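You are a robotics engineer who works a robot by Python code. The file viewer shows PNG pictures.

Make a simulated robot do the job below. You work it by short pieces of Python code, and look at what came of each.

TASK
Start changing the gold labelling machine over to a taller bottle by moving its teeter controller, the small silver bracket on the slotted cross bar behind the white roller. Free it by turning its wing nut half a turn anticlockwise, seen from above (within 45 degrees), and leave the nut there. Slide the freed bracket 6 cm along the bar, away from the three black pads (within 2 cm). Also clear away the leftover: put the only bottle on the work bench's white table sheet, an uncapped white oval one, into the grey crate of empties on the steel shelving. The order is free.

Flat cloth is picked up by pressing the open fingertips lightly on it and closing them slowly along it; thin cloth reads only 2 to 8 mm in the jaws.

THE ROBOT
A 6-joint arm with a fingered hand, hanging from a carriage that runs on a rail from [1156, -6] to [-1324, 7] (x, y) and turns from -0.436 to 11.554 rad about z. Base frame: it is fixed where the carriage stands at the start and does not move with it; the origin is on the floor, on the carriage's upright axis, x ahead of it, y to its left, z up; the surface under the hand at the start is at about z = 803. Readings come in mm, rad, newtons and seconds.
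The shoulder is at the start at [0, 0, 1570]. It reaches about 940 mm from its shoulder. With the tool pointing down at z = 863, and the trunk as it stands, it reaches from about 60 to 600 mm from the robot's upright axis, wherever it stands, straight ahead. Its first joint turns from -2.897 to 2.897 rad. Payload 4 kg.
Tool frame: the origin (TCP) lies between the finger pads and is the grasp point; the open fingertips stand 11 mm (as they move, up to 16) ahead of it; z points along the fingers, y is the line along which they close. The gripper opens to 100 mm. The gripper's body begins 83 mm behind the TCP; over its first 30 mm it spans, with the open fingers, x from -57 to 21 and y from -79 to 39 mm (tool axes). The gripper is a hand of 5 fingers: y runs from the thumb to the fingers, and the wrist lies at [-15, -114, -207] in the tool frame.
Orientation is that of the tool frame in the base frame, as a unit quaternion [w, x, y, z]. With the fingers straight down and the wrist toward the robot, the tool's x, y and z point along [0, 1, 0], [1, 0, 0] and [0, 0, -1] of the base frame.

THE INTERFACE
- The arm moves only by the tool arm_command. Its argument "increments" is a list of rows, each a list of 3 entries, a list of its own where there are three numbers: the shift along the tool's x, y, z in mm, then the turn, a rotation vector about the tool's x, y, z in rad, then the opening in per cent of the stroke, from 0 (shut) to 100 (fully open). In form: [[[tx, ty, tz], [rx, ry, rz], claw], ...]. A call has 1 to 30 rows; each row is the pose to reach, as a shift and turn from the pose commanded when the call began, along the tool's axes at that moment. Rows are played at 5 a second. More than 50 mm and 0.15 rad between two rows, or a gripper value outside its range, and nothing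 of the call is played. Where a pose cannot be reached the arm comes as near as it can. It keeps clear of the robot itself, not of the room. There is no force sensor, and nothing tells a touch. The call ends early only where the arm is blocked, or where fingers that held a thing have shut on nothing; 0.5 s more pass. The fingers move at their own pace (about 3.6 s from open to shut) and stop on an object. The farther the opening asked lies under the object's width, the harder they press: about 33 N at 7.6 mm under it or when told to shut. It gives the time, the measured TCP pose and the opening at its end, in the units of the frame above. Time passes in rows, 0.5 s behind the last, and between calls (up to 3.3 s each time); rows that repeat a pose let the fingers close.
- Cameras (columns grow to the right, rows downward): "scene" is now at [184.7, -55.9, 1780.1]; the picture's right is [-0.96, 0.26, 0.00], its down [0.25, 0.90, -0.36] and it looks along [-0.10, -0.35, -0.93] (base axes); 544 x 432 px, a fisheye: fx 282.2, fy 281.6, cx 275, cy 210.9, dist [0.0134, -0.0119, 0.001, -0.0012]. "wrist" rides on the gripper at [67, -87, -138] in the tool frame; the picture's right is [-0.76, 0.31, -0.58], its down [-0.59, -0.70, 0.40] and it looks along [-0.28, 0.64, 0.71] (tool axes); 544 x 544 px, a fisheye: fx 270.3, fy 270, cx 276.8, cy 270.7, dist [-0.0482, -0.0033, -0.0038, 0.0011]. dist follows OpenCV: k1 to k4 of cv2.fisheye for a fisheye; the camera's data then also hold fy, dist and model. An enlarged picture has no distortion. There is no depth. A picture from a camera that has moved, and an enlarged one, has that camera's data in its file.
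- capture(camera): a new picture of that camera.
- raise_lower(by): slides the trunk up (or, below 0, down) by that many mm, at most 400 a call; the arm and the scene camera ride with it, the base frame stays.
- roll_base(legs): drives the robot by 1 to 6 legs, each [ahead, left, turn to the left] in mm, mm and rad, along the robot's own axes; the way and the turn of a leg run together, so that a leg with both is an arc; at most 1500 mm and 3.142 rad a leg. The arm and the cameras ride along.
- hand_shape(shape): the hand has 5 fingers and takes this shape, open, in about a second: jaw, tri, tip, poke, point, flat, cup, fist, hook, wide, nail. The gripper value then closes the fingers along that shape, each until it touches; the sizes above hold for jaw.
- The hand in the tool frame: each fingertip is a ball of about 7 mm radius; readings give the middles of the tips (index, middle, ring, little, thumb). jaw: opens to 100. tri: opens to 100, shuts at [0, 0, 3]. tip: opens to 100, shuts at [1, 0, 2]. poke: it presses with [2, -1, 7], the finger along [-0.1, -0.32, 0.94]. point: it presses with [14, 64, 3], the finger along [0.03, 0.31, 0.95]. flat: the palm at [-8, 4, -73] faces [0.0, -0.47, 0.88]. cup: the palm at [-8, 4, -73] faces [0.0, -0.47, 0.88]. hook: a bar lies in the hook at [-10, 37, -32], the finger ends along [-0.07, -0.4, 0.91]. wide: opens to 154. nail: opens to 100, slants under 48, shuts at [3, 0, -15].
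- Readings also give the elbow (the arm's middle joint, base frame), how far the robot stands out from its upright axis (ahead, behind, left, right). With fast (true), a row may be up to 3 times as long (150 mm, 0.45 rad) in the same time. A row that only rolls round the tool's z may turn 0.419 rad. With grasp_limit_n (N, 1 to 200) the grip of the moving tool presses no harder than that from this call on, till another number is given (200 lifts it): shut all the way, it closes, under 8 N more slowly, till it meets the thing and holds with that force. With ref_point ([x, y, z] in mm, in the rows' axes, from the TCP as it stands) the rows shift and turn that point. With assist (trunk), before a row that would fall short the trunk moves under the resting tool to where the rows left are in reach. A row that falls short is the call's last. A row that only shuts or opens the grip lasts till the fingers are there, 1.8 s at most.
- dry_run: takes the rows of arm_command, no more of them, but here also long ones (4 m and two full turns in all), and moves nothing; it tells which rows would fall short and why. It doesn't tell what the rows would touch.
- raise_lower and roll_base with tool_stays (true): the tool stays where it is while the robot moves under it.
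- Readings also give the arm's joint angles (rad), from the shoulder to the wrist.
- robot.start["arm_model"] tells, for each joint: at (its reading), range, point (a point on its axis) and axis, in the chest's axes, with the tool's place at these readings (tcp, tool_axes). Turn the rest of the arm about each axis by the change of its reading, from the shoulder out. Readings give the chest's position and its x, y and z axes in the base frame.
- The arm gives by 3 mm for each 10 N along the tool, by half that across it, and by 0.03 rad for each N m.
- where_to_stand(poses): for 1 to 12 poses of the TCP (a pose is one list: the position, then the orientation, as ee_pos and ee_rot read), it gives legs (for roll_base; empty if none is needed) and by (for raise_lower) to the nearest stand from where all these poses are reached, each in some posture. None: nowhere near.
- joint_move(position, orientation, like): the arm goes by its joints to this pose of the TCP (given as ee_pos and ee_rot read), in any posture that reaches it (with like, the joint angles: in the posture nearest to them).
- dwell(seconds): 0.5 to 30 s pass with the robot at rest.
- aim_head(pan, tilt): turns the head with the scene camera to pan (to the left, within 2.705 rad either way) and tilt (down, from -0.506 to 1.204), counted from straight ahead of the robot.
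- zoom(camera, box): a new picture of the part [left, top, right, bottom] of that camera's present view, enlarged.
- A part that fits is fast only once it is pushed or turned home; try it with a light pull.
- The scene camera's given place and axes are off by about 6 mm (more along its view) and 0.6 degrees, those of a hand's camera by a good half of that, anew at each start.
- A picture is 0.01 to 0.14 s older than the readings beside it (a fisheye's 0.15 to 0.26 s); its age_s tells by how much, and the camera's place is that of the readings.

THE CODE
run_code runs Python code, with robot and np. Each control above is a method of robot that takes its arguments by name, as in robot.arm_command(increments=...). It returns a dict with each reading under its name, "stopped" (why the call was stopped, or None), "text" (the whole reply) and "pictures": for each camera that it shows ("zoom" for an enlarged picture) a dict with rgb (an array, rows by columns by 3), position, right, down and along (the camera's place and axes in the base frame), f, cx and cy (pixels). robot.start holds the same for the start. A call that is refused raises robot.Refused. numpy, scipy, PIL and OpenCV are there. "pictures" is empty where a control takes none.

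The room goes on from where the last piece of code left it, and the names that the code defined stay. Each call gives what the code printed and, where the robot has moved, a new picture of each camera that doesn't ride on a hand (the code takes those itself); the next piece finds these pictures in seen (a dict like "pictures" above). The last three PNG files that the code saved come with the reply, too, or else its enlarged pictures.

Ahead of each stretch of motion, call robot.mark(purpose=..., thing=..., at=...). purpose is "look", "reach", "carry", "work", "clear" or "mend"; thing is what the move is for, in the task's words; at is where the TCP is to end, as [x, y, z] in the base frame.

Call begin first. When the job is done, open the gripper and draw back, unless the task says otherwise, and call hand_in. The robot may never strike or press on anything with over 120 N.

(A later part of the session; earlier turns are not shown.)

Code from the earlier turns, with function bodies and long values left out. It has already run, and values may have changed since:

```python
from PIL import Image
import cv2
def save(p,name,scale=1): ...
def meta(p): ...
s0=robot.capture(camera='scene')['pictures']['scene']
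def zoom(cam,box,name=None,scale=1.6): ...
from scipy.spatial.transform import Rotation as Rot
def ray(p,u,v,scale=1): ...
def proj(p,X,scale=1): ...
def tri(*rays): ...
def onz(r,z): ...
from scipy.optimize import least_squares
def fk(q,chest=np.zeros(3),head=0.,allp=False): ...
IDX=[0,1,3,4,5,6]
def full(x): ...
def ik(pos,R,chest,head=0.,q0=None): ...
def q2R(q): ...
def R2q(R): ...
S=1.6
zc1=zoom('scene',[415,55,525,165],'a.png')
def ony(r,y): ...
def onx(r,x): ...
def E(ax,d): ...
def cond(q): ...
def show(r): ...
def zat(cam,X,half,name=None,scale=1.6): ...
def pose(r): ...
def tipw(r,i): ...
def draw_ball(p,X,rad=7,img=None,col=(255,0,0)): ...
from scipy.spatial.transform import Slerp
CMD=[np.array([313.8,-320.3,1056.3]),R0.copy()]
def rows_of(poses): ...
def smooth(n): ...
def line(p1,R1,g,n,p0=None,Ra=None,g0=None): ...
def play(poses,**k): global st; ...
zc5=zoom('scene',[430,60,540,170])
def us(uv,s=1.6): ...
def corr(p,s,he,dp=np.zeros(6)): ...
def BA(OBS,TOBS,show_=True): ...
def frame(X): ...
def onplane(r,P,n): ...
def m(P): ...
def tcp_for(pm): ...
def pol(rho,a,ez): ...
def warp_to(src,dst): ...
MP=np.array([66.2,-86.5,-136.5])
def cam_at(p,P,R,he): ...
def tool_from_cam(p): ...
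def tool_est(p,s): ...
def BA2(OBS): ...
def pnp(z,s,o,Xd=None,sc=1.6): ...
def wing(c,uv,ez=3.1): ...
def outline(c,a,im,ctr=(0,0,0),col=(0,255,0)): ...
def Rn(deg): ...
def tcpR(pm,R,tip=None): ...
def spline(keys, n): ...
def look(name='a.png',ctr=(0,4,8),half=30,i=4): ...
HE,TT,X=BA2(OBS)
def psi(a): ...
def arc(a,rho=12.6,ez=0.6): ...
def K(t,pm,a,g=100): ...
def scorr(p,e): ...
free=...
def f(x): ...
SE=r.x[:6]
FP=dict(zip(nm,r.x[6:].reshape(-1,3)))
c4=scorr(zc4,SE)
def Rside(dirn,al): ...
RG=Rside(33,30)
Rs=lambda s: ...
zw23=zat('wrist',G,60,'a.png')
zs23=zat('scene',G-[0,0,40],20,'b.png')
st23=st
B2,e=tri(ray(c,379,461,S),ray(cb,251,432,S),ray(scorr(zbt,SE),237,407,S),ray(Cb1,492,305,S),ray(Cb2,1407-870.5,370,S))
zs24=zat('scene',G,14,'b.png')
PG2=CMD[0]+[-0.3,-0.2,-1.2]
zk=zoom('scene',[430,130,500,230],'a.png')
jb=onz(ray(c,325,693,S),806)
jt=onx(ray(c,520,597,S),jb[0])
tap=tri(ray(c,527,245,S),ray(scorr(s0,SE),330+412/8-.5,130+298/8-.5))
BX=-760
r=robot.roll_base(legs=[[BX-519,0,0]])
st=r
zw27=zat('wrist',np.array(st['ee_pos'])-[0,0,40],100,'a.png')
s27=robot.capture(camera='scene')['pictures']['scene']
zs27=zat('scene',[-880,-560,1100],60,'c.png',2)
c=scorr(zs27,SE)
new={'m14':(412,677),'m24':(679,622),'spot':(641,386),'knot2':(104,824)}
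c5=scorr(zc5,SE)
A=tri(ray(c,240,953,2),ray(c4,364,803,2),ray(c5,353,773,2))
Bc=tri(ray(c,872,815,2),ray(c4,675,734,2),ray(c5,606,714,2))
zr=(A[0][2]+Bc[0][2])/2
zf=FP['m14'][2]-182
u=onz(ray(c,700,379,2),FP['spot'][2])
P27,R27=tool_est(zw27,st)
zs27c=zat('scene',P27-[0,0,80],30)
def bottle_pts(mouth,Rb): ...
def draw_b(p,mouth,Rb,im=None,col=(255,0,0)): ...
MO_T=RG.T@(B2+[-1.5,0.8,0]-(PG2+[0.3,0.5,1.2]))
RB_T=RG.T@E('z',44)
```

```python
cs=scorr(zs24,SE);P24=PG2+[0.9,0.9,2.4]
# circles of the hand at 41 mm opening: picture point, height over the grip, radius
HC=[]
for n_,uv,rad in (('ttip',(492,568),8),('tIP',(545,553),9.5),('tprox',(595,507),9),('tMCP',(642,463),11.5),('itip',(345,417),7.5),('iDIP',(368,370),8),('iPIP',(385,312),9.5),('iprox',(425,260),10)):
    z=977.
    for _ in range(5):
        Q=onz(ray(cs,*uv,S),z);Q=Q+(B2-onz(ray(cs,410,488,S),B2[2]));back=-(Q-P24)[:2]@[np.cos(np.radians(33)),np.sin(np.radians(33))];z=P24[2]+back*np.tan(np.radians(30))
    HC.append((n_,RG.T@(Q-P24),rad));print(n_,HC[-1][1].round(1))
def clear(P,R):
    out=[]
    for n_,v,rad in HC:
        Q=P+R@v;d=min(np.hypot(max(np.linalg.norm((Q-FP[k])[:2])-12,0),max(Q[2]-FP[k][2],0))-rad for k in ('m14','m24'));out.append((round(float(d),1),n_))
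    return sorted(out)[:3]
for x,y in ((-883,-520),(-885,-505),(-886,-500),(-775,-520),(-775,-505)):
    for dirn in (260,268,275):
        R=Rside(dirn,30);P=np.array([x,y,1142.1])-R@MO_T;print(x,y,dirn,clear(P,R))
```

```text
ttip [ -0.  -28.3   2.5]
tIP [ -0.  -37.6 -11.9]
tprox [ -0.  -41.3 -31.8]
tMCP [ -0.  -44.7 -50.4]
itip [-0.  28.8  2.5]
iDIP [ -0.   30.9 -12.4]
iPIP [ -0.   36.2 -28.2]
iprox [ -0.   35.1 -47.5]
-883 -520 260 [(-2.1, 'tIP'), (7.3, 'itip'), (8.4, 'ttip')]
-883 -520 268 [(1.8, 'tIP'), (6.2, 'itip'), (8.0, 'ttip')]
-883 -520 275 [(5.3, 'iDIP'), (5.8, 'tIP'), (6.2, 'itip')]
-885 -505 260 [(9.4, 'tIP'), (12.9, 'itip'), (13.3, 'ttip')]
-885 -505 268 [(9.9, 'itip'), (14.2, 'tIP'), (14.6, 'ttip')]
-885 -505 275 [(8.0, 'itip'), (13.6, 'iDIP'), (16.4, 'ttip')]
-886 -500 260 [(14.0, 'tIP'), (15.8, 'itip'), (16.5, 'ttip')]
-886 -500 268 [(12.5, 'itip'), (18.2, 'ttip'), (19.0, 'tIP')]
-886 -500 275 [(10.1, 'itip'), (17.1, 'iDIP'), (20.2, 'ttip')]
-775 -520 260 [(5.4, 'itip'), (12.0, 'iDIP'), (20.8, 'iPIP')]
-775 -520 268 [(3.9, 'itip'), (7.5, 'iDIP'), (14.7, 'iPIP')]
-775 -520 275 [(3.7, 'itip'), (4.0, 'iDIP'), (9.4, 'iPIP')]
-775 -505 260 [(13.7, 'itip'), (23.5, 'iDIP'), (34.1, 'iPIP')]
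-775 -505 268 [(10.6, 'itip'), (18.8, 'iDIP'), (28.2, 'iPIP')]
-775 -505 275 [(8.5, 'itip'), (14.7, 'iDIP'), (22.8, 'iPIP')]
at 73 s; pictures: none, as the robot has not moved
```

```python
CMD[0]=P27.copy();CMD[1]=E('z',np.degrees(0.0077+0.005))@RG
print(np.degrees(Rot.from_matrix(R27@CMD[1].T).as_rotvec()))
WR=np.array([-15,-114,-207.])
W0=CMD[0]+CMD[1]@WR;RI=Rside(-93,24);PI=np.array([-884,-388,1262.]);W1=PI+RI@WR
n=24;ps=[];q=np.array(st['joint angles']);CH=np.array(st['chest position'])
for s in smooth(n):
    R=Rside(33.7+(-93-33.7)*s,30-6*s);W=W0+(W1-W0)*(1-(1-s)**1.5)+np.array([0,38*np.sin(np.pi*s**1.3),0]);W[2]=0
    P=W-R@WR;P[2]=CMD[0][2]+(PI[2]-CMD[0][2])*s;ps.append((P,R,0))
    q,e=ik(P,R,CH,q0=q);pts=[P+R@np.array(v) for v in ([0,0,35],[0,45,-30],[0,45,-90],[0,25,5])]
    print(P.round(),np.degrees(q[IDX]).round(),round(e,1),round(min(np.hypot(p[0]+606,p[1]+465)-25 for p in pts)),round(min(p[1] for p in pts)))
print(robot.dry_run(increments=rows_of(ps))['text'])
```

```text
[-0.089  0.051 -0.149]
[-346. -194. 1252.] [ 60.  -6. 118. -62. -35.  92.] 0.0 265 -275
[-350. -201. 1252.] [ 60.  -7. 118. -60. -36.  91.] 0.0 257 -280
[-357. -211. 1252.] [ 61.  -8. 119. -58. -36.  90.] 0.0 244 -287
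[-367. -223. 1252.] [ 62. -10. 121. -54. -37.  89.] 0.0 226 -297
[-380. -238. 1253.] [ 63. -12. 122. -50. -37.  88.] 0.0 205 -307
[-398. -255. 1253.] [ 63. -15. 124. -44. -37.  86.] 0.0 180 -318
[-419. -273. 1254.] [ 64. -17. 125. -37. -38.  83.] 0.0 154 -328
[-444. -292. 1254.] [ 65. -20. 127. -29. -37.  81.] 0.0 127 -338
[-473. -310. 1255.] [ 64. -23. 128. -20. -37.  78.] 0.0 104 -352
[-506. -327. 1256.] [ 64. -25. 130. -11. -36.  75.] 0.0 89 -364
[-542. -343. 1256.] [ 63. -27. 131.  -1. -35.  73.] 0.0 68 -375
[-581. -357. 1257.] [ 62. -29. 131.   8. -34.  71.] 0.0 60 -383
[-620. -369. 1257.] [ 62. -29. 132.  18. -33.  69.] 0.0 53 -391
[-661. -379. 1258.] [ 61. -30. 132.  27. -32.  68.] 0.0 47 -401
[-700. -386. 1259.] [ 62. -29. 132.  35. -31.  66.] 0.0 67 -411
[-737. -391. 1259.] [ 62. -28. 132.  42. -30.  65.] 0.0 99 -419
[-771. -394. 1260.] [ 63. -27. 131.  48. -30.  63.] 0.0 133 -424
[-801. -396. 1260.] [ 64. -25. 130.  54. -29.  61.] 0.0 165 -426
[-827. -395. 1261.] [ 65. -24. 130.  59. -28.  60.] 0.0 193 -427
[-848. -394. 1261.] [ 66. -22. 129.  64. -28.  59.] 0.0 216 -426
[-864. -392. 1262.] [ 67. -21. 128.  67. -27.  58.] 0.0 235 -424
[-875. -390. 1262.] [ 67. -19. 128.  70. -26.  57.] 0.0 248 -422
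[-882. -389. 1262.] [ 67. -19. 127.  72. -26.  56.] 0.0 256 -420
[-884. -388. 1262.] [ 67. -18. 127.  73. -26.  56.] 0.0 258 -420
every row is in reach
fingertips at the last pose, as now bent (base frame): [[-900.0, -389.0, 1262.0], [-867.0, -339.0, 1275.0], [-862.0, -328.0, 1263.0], [-863.0, -317.0, 1258.0], [-867.0, -390.0, 1262.0]]
at 73 s; pictures: scene
```

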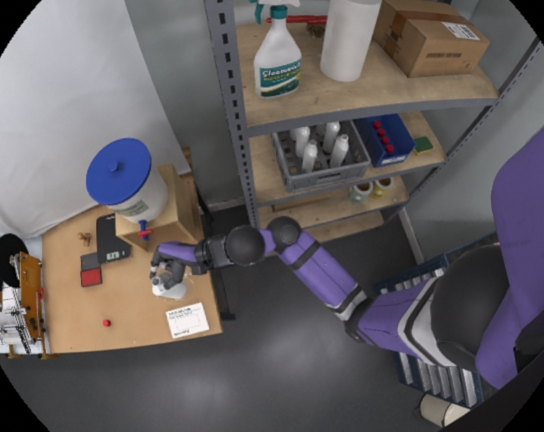

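```python
RF=Rside(-93,30);PF=np.array([-884,-505,1142.1])-RF@MO_T
robot.mark(purpose='carry',thing='white oval bottle',at=PF.tolist())
play(ps)
zw28=zat('wrist',[-884,-470,1150],120);P28,R28=tool_est(zw28,st);cw=cam_at(zw28,P28,R28,HE)
zs28=zat('scene',[-870,-440,1180],50);cs=scorr(zs28,SE)
def overlay(c,P,R):
    im=draw_b(c,P+R@MO_T,R@RB_T)
    for k in ('m14','m24'):
        Q=bottle_pts(FP[k],E('z',90))[0];cv2.polylines(im,[(proj(c,Q)*16).astype(np.int32)],True,(0,255,0),1,cv2.LINE_AA,4)
    cv2.polylines(im,[(proj(c,[A[0],Bc[0]])*16).astype(np.int32)],False,(0,200,255),1,cv2.LINE_AA,4)
    return Image.fromarray(im).resize((1088,1088),Image.LANCZOS)
overlay(cw,P28,R28).save('a.png');overlay(cs,P28,R28).save('b.png');print(P28-CMD[0])
```

```text
{'time': 78.0, 'stopped': None, 'ee_pos': [-884.8, -386.2, 1263.7], 'ee_rot': [-0.394, -0.576, 0.61, -0.375], 'finger_gap': 15.4, 'joint angles': [1.18, -0.326, 0.0, 2.224, 1.271, -0.45, 0.979], 'chest position': [-764.7, 3.7, 1645.0], 'robot x, y, heading': [-762.2, 2.1, 0.006], 'head pan, tilt': [-1.838, 1.201]}
tips [[1.2, 14.7, 3.1], [-7.4, -14.6, -49.0], [-22.7, -19.4, -54.6], [-31.9, -17.0, -62.2], [-0.8, -17.0, 3.2]]
meas-cmd [-0.8  1.8  1.7] [ 0.076 -0.211 -0.15 ]
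[-0.963  1.874  0.785]
at 78 s; pictures: scene, a.png, b.png
```

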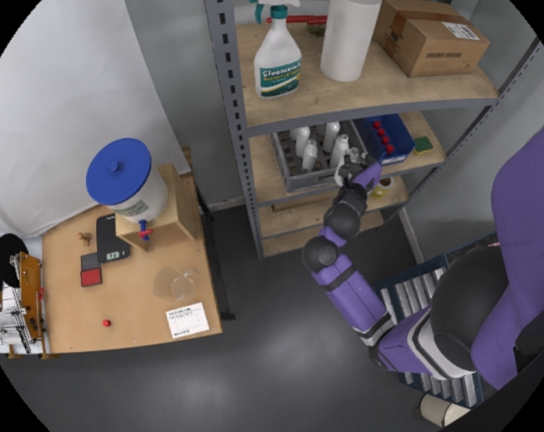

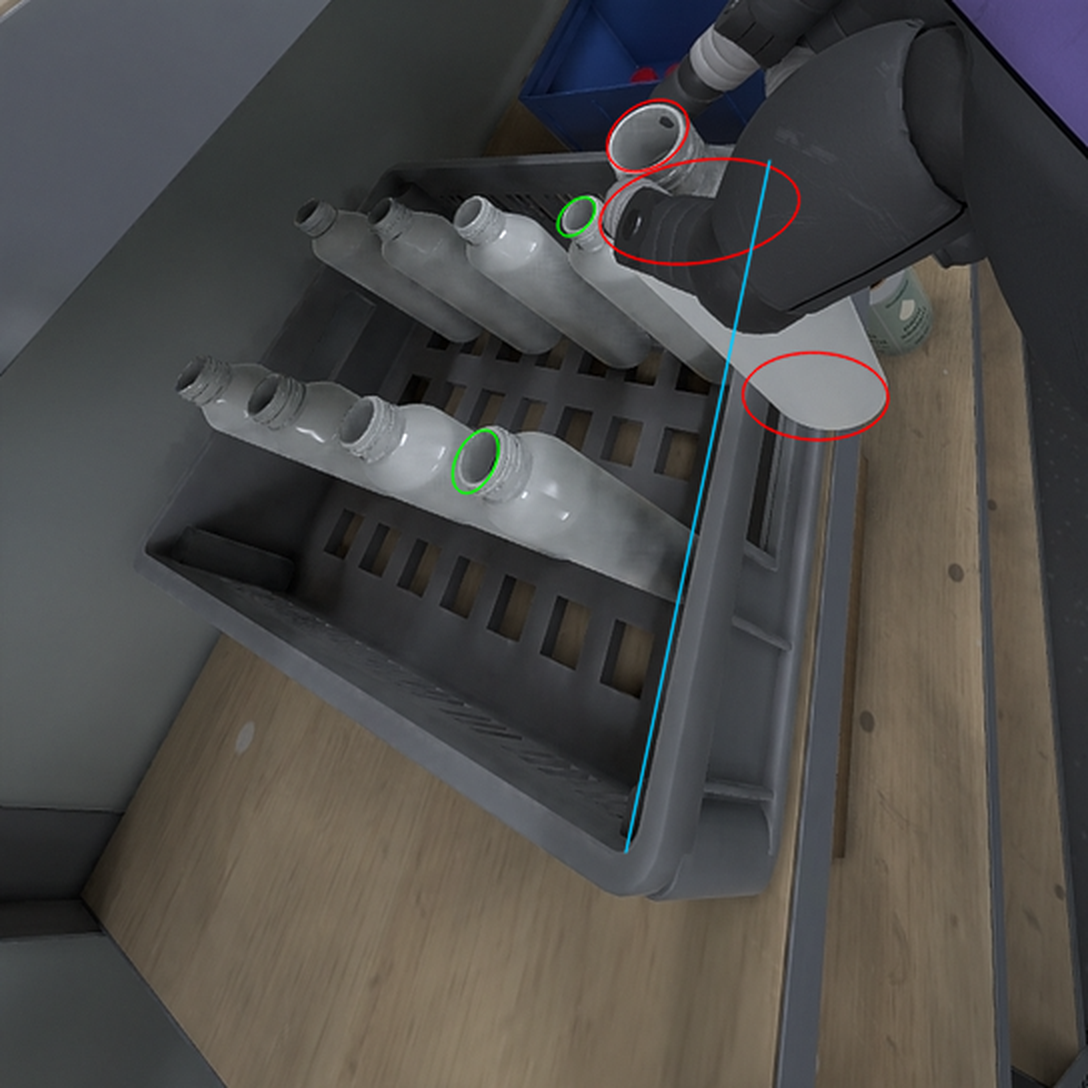

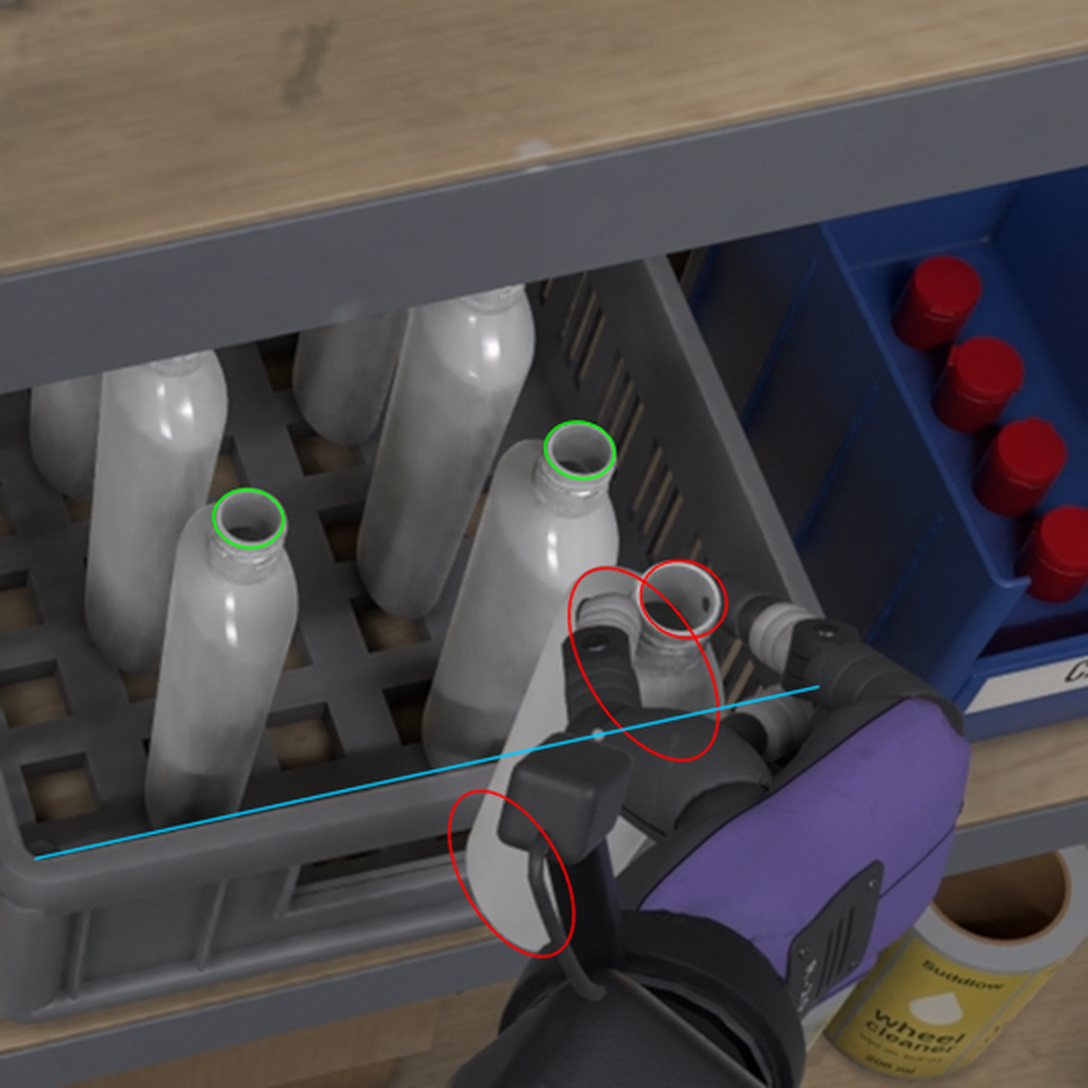

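```python
def same_box(ref,name=None):
    p=robot.capture(camera='wrist')['pictures']['wrist'];P,R=tool_from_cam(p)
    return zat('wrist',P+R@(RG.T@np.array([0,0,-40.])),100,name)
zw29=same_box(zw27)
Image.fromarray(np.hstack([warp_to(zw27,zw29),zw29['rgb']])).resize((1741,870),Image.LANCZOS).save('a.png')
zs29=zat('scene',P28-[0,0,60],24,'b.png')
zw29b=zat('wrist',P28,50,'c.png')
```

```text
at 78 s; pictures: a.png, b.png, c.png
```

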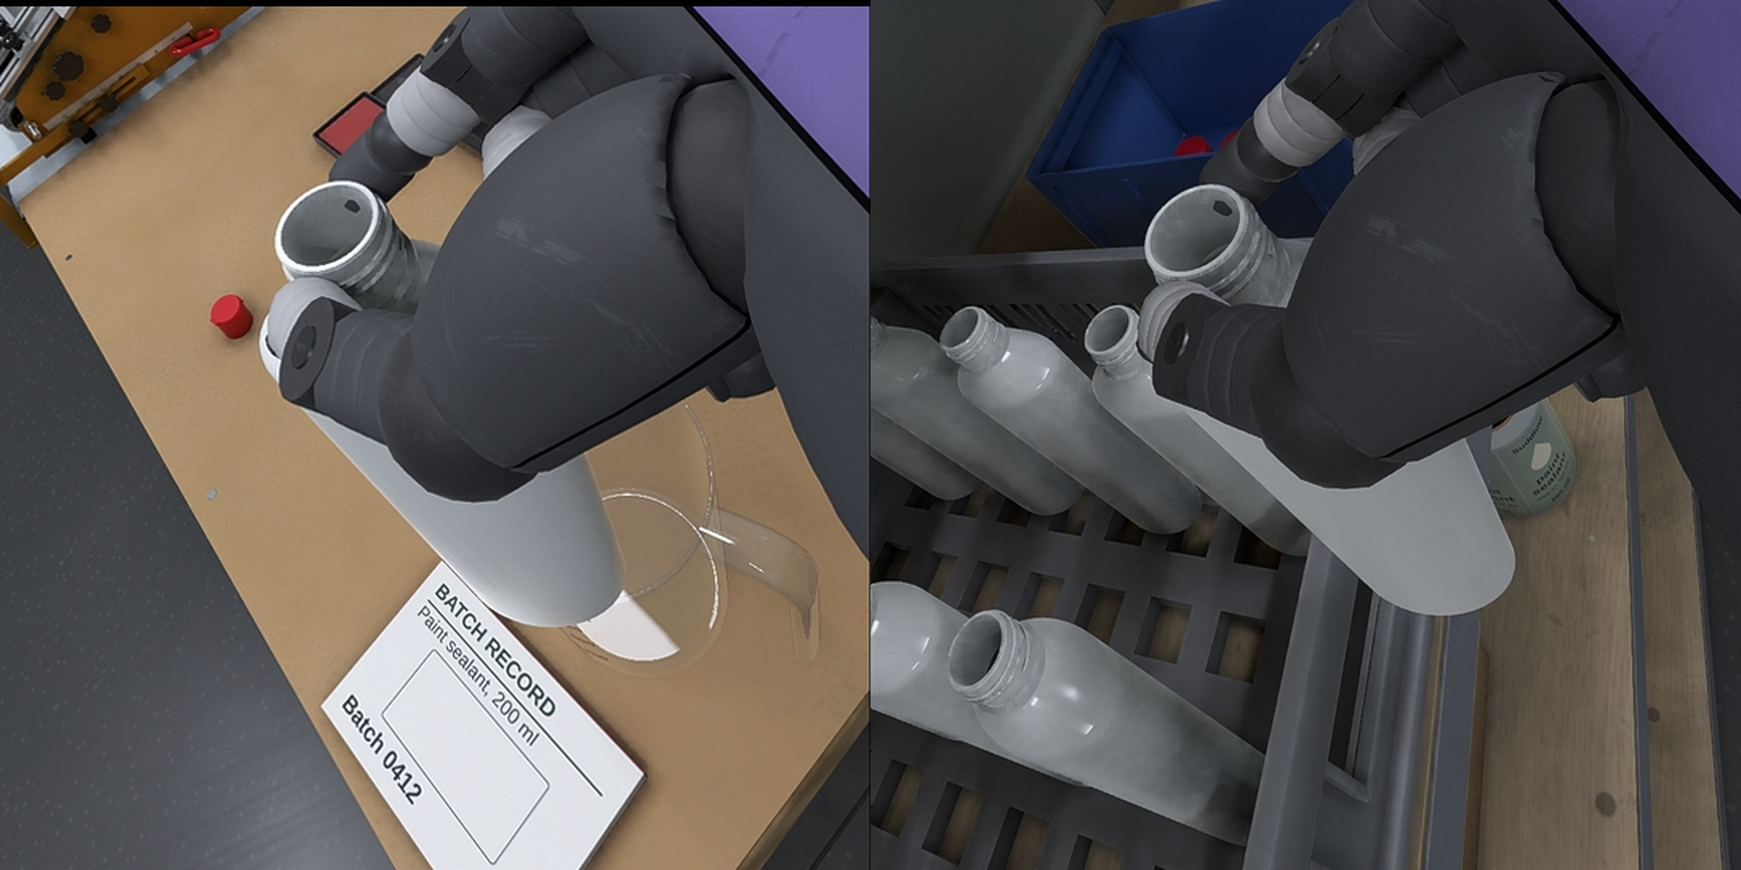

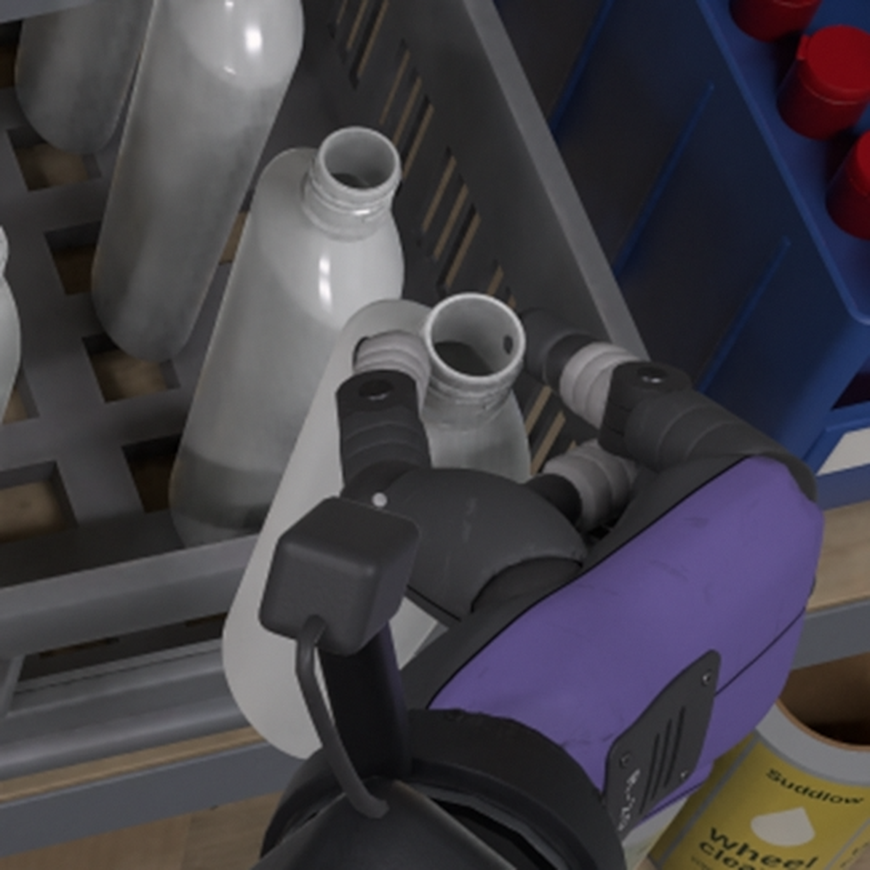

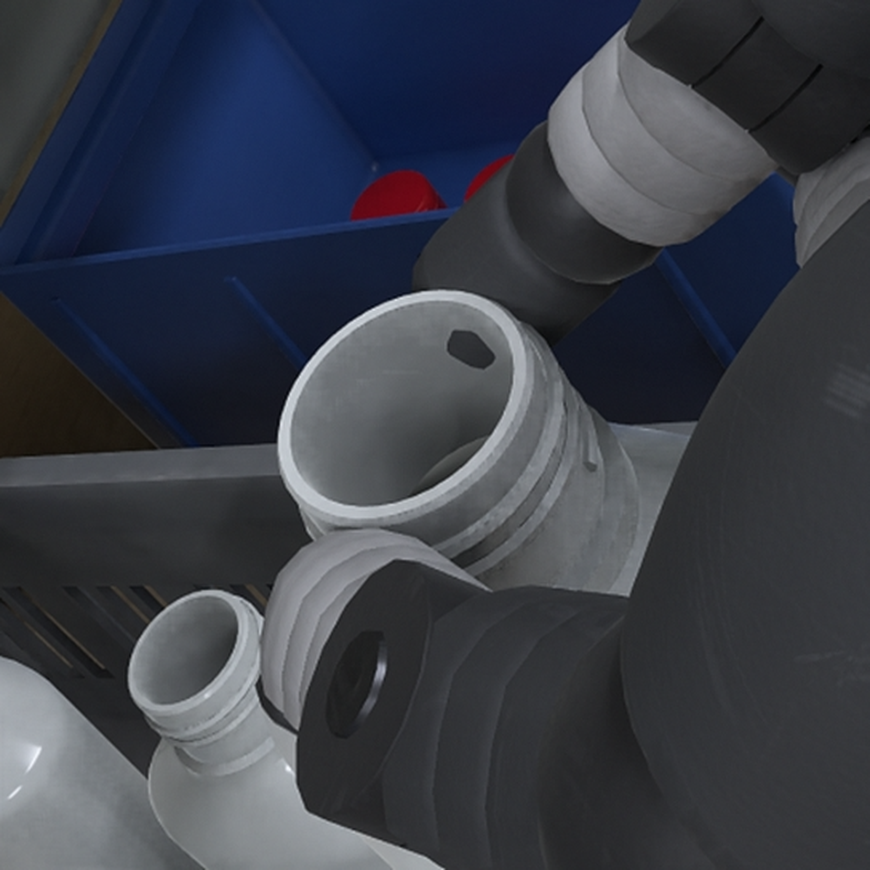

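```python
def sil_res(c,uvs,mouth,Rb,a,b,h=-178.5):
    out=[];ctr=mouth+Rb@[0,0,h]
    for uv in uvs:
        Q=Rb.T@(onplane(ray(c,*uv,S),ctr,Rb[:,2])-ctr);k=np.hypot(Q[0]/a,Q[1]/b);g=np.hypot(Q[0]/a**2,Q[1]/b**2)/k;out.append((k-1)/g)
    return np.array(out)
c23s=scorr(zs23,SE);c23w=cam_at(zw23,*tool_est(zw23,st23),HE)
u1=[(612,485),(607,515),(590,550),(560,581),(530,596),(602,450)];u2=[(829,730),(815,770),(780,792),(730,800),(680,790),(650,770)]
r=least_squares(lambda x:np.r_[sil_res(c23s,u1,B2+[x[3],x[4],0],E('z',x[2]),x[0],x[1]),sil_res(c23w,u2,B2+[x[5],x[6],0],E('z',x[2]),x[0],x[1]),0.25*x[3:]],[25,15,44,0,0,0,0.]);print(r.x,r.fun)
ba,bb,ph=r.x[:3];RB_T=RG.T@E('z',ph)
def fit_lean(cw,uw,cs,us_,P,R):
    mo=P+R@MO_T
    r=least_squares(lambda x:np.r_[sil_res(cw,uw,mo,Rot.from_rotvec([x[0],x[1],0]).as_matrix()@R@RB_T,ba,bb),sil_res(cs,us_,mo,Rot.from_rotvec([x[0],x[1],0]).as_matrix()@R@RB_T,ba,bb)],[0,0.])
    Rb=Rot.from_rotvec([*r.x,0]).as_matrix()@R@RB_T;print('lean change',np.degrees(r.x),r.fun.round(1),'axis',Rb[:,2],'foot',mo+Rb@[0,0,-182]);return Rb
fit_lean(cam_at(zw27,P27,R27,HE),[(626,570),(615,596),(590,611),(555,616),(515,607)],scorr(zs27c,SE),[(1545-870.5,490),(1533-870.5,540),(1490-870.5,600),(1435-870.5,637)],P27,R27)
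Rb=fit_lean(cam_at(zw29,P28,R28,HE),[(1515-870.5,565),(1505-870.5,593),(1480-870.5,609),(1445-870.5,615),(1402-870.5,606)],scorr(zs29,SE),[(223,650),(228,685),(248,722),(275,747),(305,757)],P28,R28)
```

```text
[25.502 16.526 40.074  0.991 -0.093 -2.359 -3.213] [-0.477 -0.169  0.28   0.232 -0.043  0.348 -0.177  0.292  0.039  0.015  0.091 -0.438  0.248 -0.023 -0.59  -0.803]
lean change [ 0.499 -0.567] [ 0.6  0.7  0.1 -0.6 -1.4 -0.8  0.2  0.8  1.3] axis [-0.009 -0.007  1.   ] foot [-342.365 -188.682 1077.361]
lean change [1.265 1.21 ] [ 0.3  0.4 -0.1 -0.6 -1.4  0.5  1.   0.8  0.3 -1.1] axis [0.025 0.081 0.996] foot [-888.349 -401.8   1089.247]
at 78 s; pictures: none, as the robot has not moved
```

```python
RB_T=R28.T@Rb
def upright(R,f=1.0):
    ax=(R@RB_T)[:,2];v=np.cross(ax,[0,0,1.]);return Rot.from_rotvec(v*f).as_matrix()@R
RF=upright(CMD[1],0.9);MOF=np.array([-883.5,-505,1142.1]);PF=MOF-RF@MO_T
sl=Slerp([0,1],Rot.from_matrix([CMD[1],RF]));Rs=lambda s:sl(s).as_matrix()
keys=[(0,CMD[0],CMD[1],0),(2,CMD[0]+[0,-18,0],Rs(0.02),0),(6,np.array([-882.5,-478,1257.]),Rs(0.15),0),(8,np.array([-882.5,-494,1240.]),Rs(0.3),0),(12,np.array([-883,-502,1180.]),Rs(0.8),0),(15,PF+[0,0,12],RF,0),(17,PF+[0,0,5],RF,0)]
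ps=spline(keys,17)
for P,R,g in ps:
    mo=P+R@MO_T;Rb_=R@RB_T;rear=np.array([mo+Rb_@[-np.interp(h,[35,182],[31,26]),0,-h] for h in np.linspace(35,182,30)])
    rimc=np.min(np.hypot(np.maximum(np.abs(rear[:,1]+454)-7,0),np.maximum(rear[:,2]-1069.5,0)))
    top=[P+R@np.array(v) for v in ([10,0,0],[18,20,-50],[24,20,-90],[85,-87,-120])]
    lip=min(np.hypot(max(p[1]+448.7,0),max(1330-p[2],0)) for p in top)
    print(P.round(),round(rimc),round(lip));assert rimc>7 and lip>15
play(ps)
P30,R30=pose(st)
zw30=zat('wrist',P30-[0,0,60],100,'a.png');P30,R30=tool_est(zw30,st)
zs30=zat('scene',P30-[0,0,80],22,'b.png');print(P30-CMD[0])
```

```text
[-884. -396. 1262.] 64 77
[-884. -406. 1262.] 54 70
[-884. -422. 1262.] 39 63
[-883. -442. 1261.] 22 56
[-883. -463. 1259.] 14 42
[-882. -478. 1257.] 13 37
[-882. -488. 1251.] 15 29
[-882. -494. 1240.] 19 22
[-883. -497. 1227.] 19 18
[-883. -499. 1211.] 19 14
Traceback (most recent call last):
  File "code59", line 14, in <module>
    print(P.round(),round(rimc),round(lip));assert rimc>7 and lip>15
                                                   ^^^^^^^^^^^^^^^^^
AssertionError
at 78 s; pictures: none, as the robot has not moved
```

```python
keys=[(0,CMD[0],CMD[1],0),(2,CMD[0]+[0,-18,0],Rs(0.0),0),(6,np.array([-882,-474,1258.]),Rs(0.05),0),(8,np.array([-882,-487,1240.]),Rs(0.12),0),(12,np.array([-882.5,-496,1180.]),Rs(0.5),0),(15,PF+[0,0,12],Rs(0.97),0),(17,PF+[0,0,5],RF,0)]
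ps=spline(keys,17)
for P,R,g in ps:
    mo=P+R@MO_T;Rb_=R@RB_T;rear=np.array([mo+Rb_@[-np.interp(h,[35,182],[31,26]),0,-h] for h in np.linspace(35,182,30)])
    rimc=np.min(np.hypot(np.maximum(np.abs(rear[:,1]+454)-7,0),np.maximum(rear[:,2]-1069.5,0)))
    top=[P+R@np.array(v) for v in ([10,0,0],[18,20,-50],[24,20,-90],[85,-87,-120])]
    lip=min(np.hypot(max(p[1]+448.7,0),max(1330-p[2],0)) for p in top)
    print(P.round(),round(rimc),round(lip),end='; ');assert rimc>7 and lip>15
play(ps)
P30,R30=pose(st)
zw30=zat('wrist',P30-[0,0,60],100,'a.png');P30,R30=tool_est(zw30,st)
zs30=zat('scene',P30-[0,0,80],22,'b.png');print(P30-CMD[0])
```

```text
[-884. -396. 1262.] 63 77; [-884. -406. 1262.] 54 70; [-884. -421. 1262.] 39 64; [-883. -441. 1261.] 22 57; [-882. -460. 1260.] 15 43; [-882. -474. 1258.] 13 38; [-882. -482. 1251.] 12 37; [-882. -487. 1240.] 14 31; [-882. -490. 1227.] 15 27; [-882. -492. 1211.] 14 24; [-882. -494. 1194.] 14 22; [-882. -496. 1180.] 13 27; [-883. -499. 1167.] 14 35; [-884. -502. 1155.] 15 44; [-885. -503. 1146.] 16 51; [-885. -503. 1142.] 15 55; [-885. -503. 1139.] 15 57; {'time': 81.6, 'stopped': None, 'ee_pos': [-885.0, -501.4, 1140.8], 'ee_rot': [-0.368, -0.587, 0.626, -0.358], 'finger_gap': 15.5, 'joint angles': [1.375, -0.038, 0.0, 1.578, 0.949, -0.38, 1.299], 'chest position': [-764.6, 3.7, 1645.0], 'robot x, y, heading': [-762.2, 2.1, 0.006], 'head pan, tilt': [-1.838, 1.201]}
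tips [[1.2, 14.7, 3.1], [-7.4, -14.6, -49.0], [-22.7, -19.4, -54.6], [-31.9, -17.0, -62.2], [1.1, -16.8, 3.9]]
meas-cmd [-0.498  2.058  1.443] [-0.082  0.22  -0.087]
[-0.859  1.671  0.631]
at 82 s; pictures: scene, a.png, b.png
```

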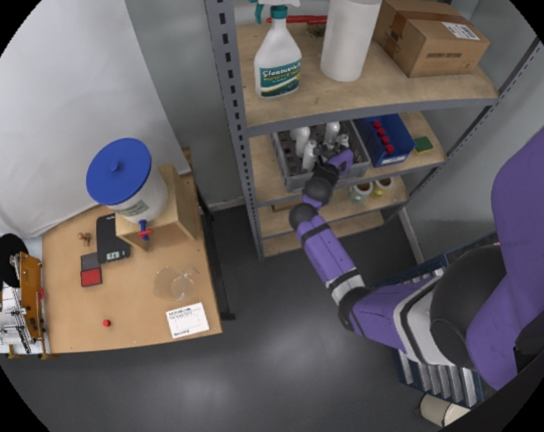

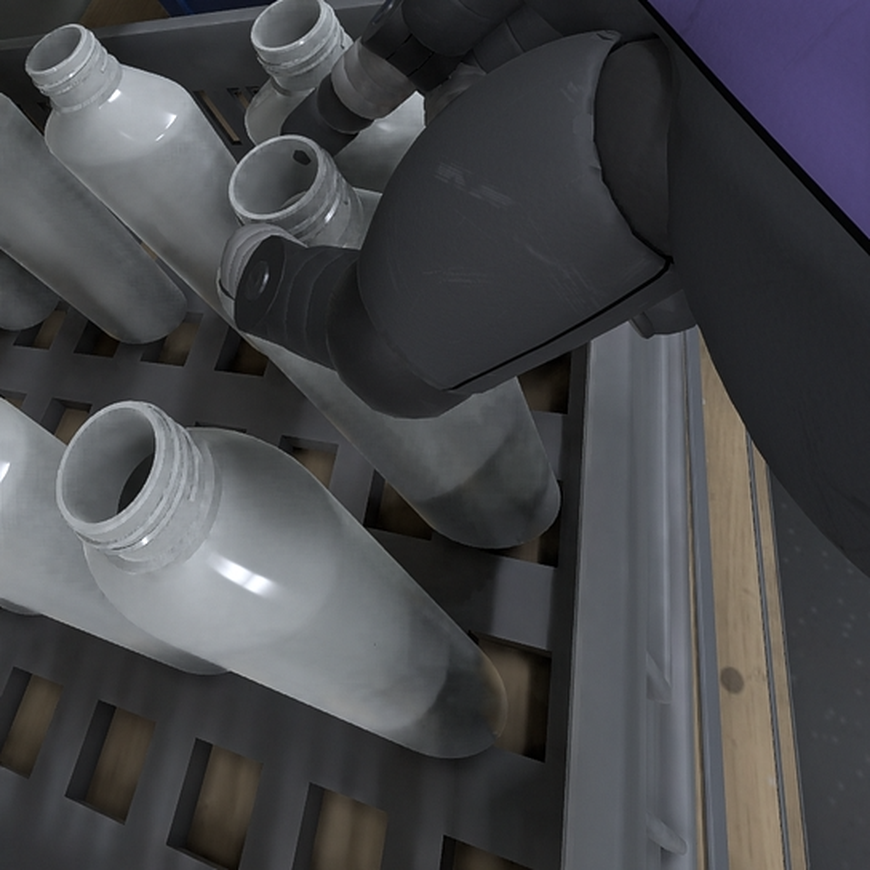

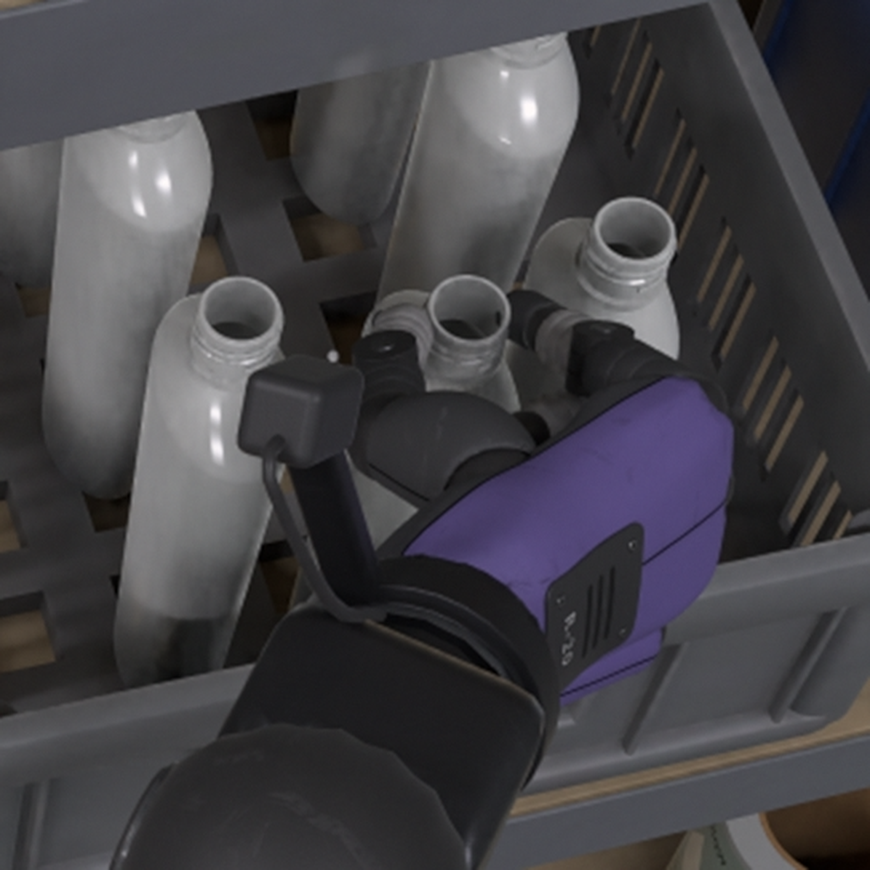

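```python
cw=cam_at(zw30,P30,R30,HE);cs=scorr(zs30,SE)
a=tri(ray(cw,113,472,S),ray(cs,241,308,S));b=tri(ray(cw,288,21,S),ray(cs,635,229,S));o=tri(ray(cw,277,180,S),ray(cs,470,308,S));print(a,b,o,sep='\n')
Rb=fit_lean(cw,[(561,497),(552,523),(527,541),(492,549),(450,540)],cs,[],P30,R30)
r=least_squares(lambda x:sil_res(cw,[(507,705),(500,735),(475,752),(445,758),(410,749)],a[0],Rot.from_rotvec([*x,0]).as_matrix()@E('z',90),ba,bb),[0,0.]);print('neighbour lean',np.degrees(r.x))
```

```text
(array([-829.693, -526.82 , 1136.324]), [2.1, 2.1])
(array([-941.386, -523.98 , 1137.776]), [0.8, 0.8])
(array([-890.515, -511.83 , 1136.566]), [0.9, 0.9])
lean change [-1.318 -1.067] [ 0.2 -0.1 -0.2  0.2  0.1] axis [-0.011  0.033  0.999] foot [-882.35  -509.271  965.836]
neighbour lean [ 1.015 -0.206]
at 82 s; pictures: none, as the robot has not moved
```

```python
c29=cam_at(zw29,P28,R28,HE)
a=tri(ray(cw,113,472,S),ray(c29,979-870.5,651,S));b=tri(ray(cw,288,21,S),ray(c29,1110-870.5,332,S));print(a,b,'held',P30+R30@MO_T)
def mouth_fit(c,uvs,x0,rad=None):
    def f(x):
        return [np.linalg.norm((onz(ray(c,*uv,S),x[2])-x[:3])[:2])-rad for uv in uvs]
    return least_squares(f,x0).x
def rim_pts(z,ctr):
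    return None
za=zat('wrist',a[0],30);zo=zat('wrist',P30+R30@MO_T,30)
def ring(z,ctr):
    c=cam_at(z,P30,R30,HE);im=z['rgb'].copy();Q=bottle_pts(ctr,np.eye(3))[0];Q=ctr+(Q-ctr)*10.8/11
    cv2.polylines(im,[(proj(c,Q)*16).astype(np.int32)],True,(255,0,0),1,cv2.LINE_AA,4);return im
Image.fromarray(np.hstack([ring(za,a[0]),ring(zo,P30+R30@MO_T)])).resize((1741,870),Image.LANCZOS).save('a.png')
r=least_squares(lambda x:sil_res(cw,[(507,705),(500,735),(475,752),(445,758),(410,749)],a[0],Rot.from_rotvec([*x,0]).as_matrix()@E('z',90),ba,bb),[0,0.]);print('neighbour lean',np.degrees(r.x))
```

```text
(array([-831.143, -533.555, 1127.128]), [1.2, 1.2]) (array([-941.829, -523.273, 1136.871]), [0.3, 0.3]) held [-884.321 -503.32  1147.728]
neighbour lean [ 2.455 -0.493]
at 82 s; pictures: a.png
```

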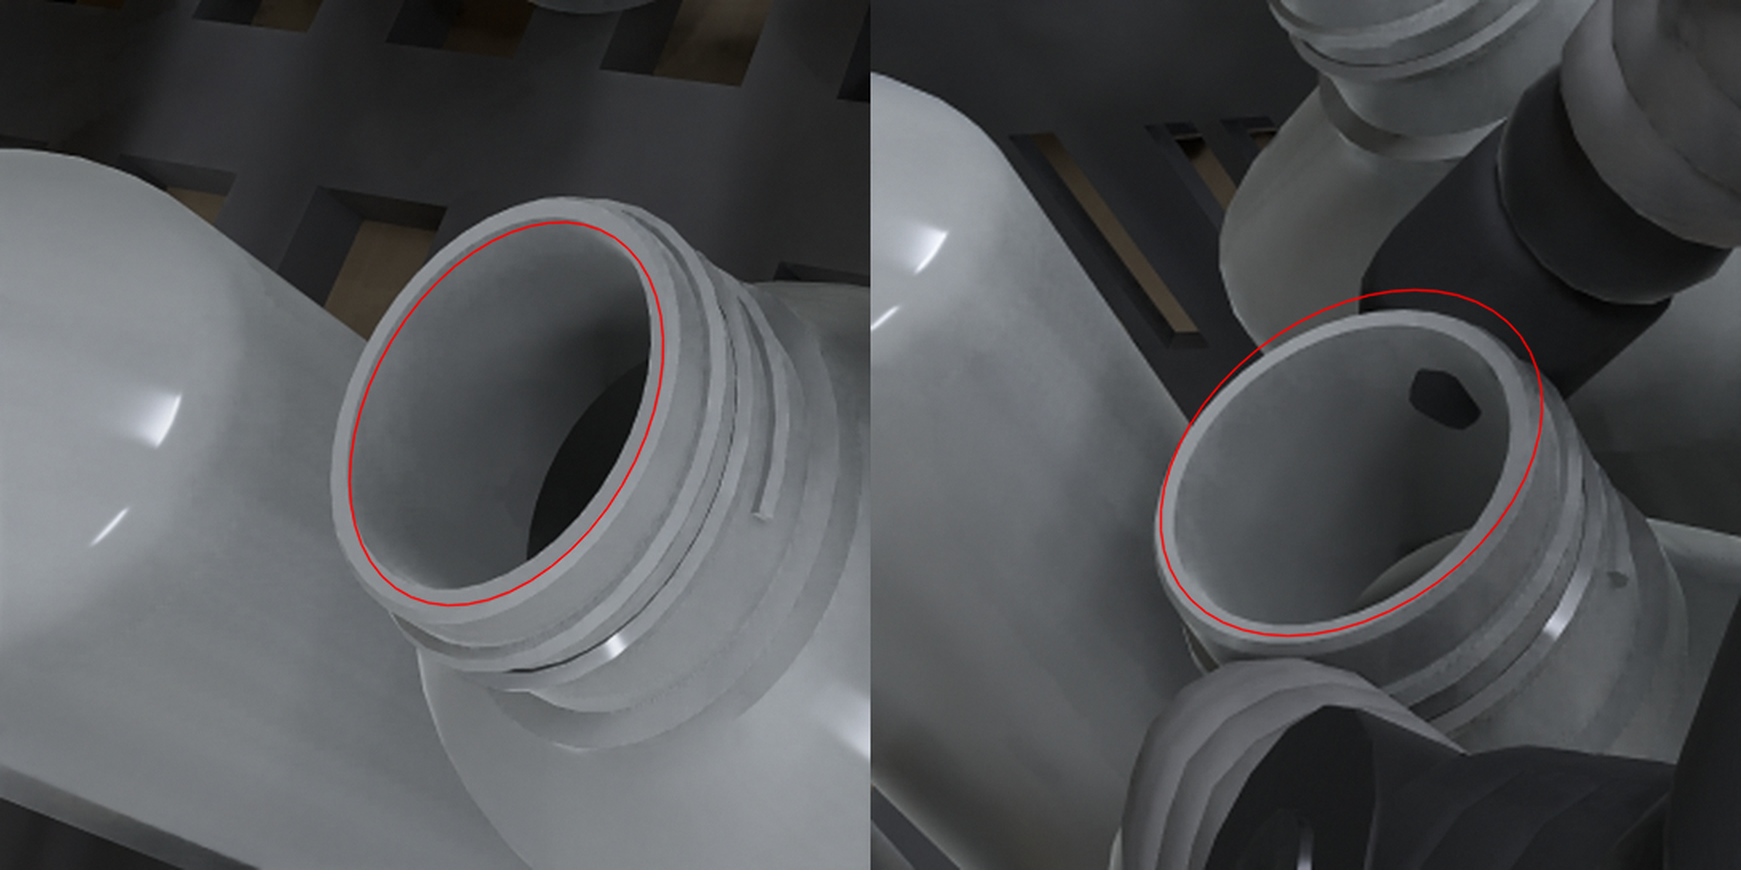

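```python
PD=CMD[0]+[0.7,-2.5,-6.5]
play(line(PD,RF,0,4));print(st['chest axes'])
zw31=zat('wrist',P30-[0,0,60],100)
Image.fromarray(np.hstack([warp_to(zw30,zw31),zw31['rgb']])).resize((1741,870),Image.LANCZOS).save('a.png')
P31,R31=tool_est(zw31,st);zo2=zat('wrist',P31+R31@MO_T,30)
Image.fromarray(np.hstack([warp_to(zo,zo2),zo2['rgb']])).save('b.png')
zf=zat('wrist',[-880,-505,962],30,'c.png')
```

```text
{'time': 82.8, 'stopped': None, 'ee_pos': [-886.1, -506.5, 1135.9], 'ee_rot': [-0.37, -0.587, 0.625, -0.358], 'finger_gap': 15.4, 'joint angles': [1.379, -0.03, 0.0, 1.552, 0.941, -0.367, 1.314], 'chest position': [-764.7, 3.5, 1645.0], 'robot x, y, heading': [-762.2, 2.1, 0.006], 'head pan, tilt': [-1.838, 1.201]}
tips [[1.2, 14.7, 3.1], [-7.4, -14.6, -49.0], [-22.7, -19.4, -54.6], [-31.9, -17.0, -62.2], [1.1, -16.8, 3.9]]
meas-cmd [-2.298 -0.542  3.043] [-0.258  0.405 -0.102]
[[1.0, 0.0077, 0.0], [-0.0077, 1.0, -0.0003], [0.0, 0.0003, 1.0]]
at 83 s; pictures: scene, a.png, b.png, c.png
```

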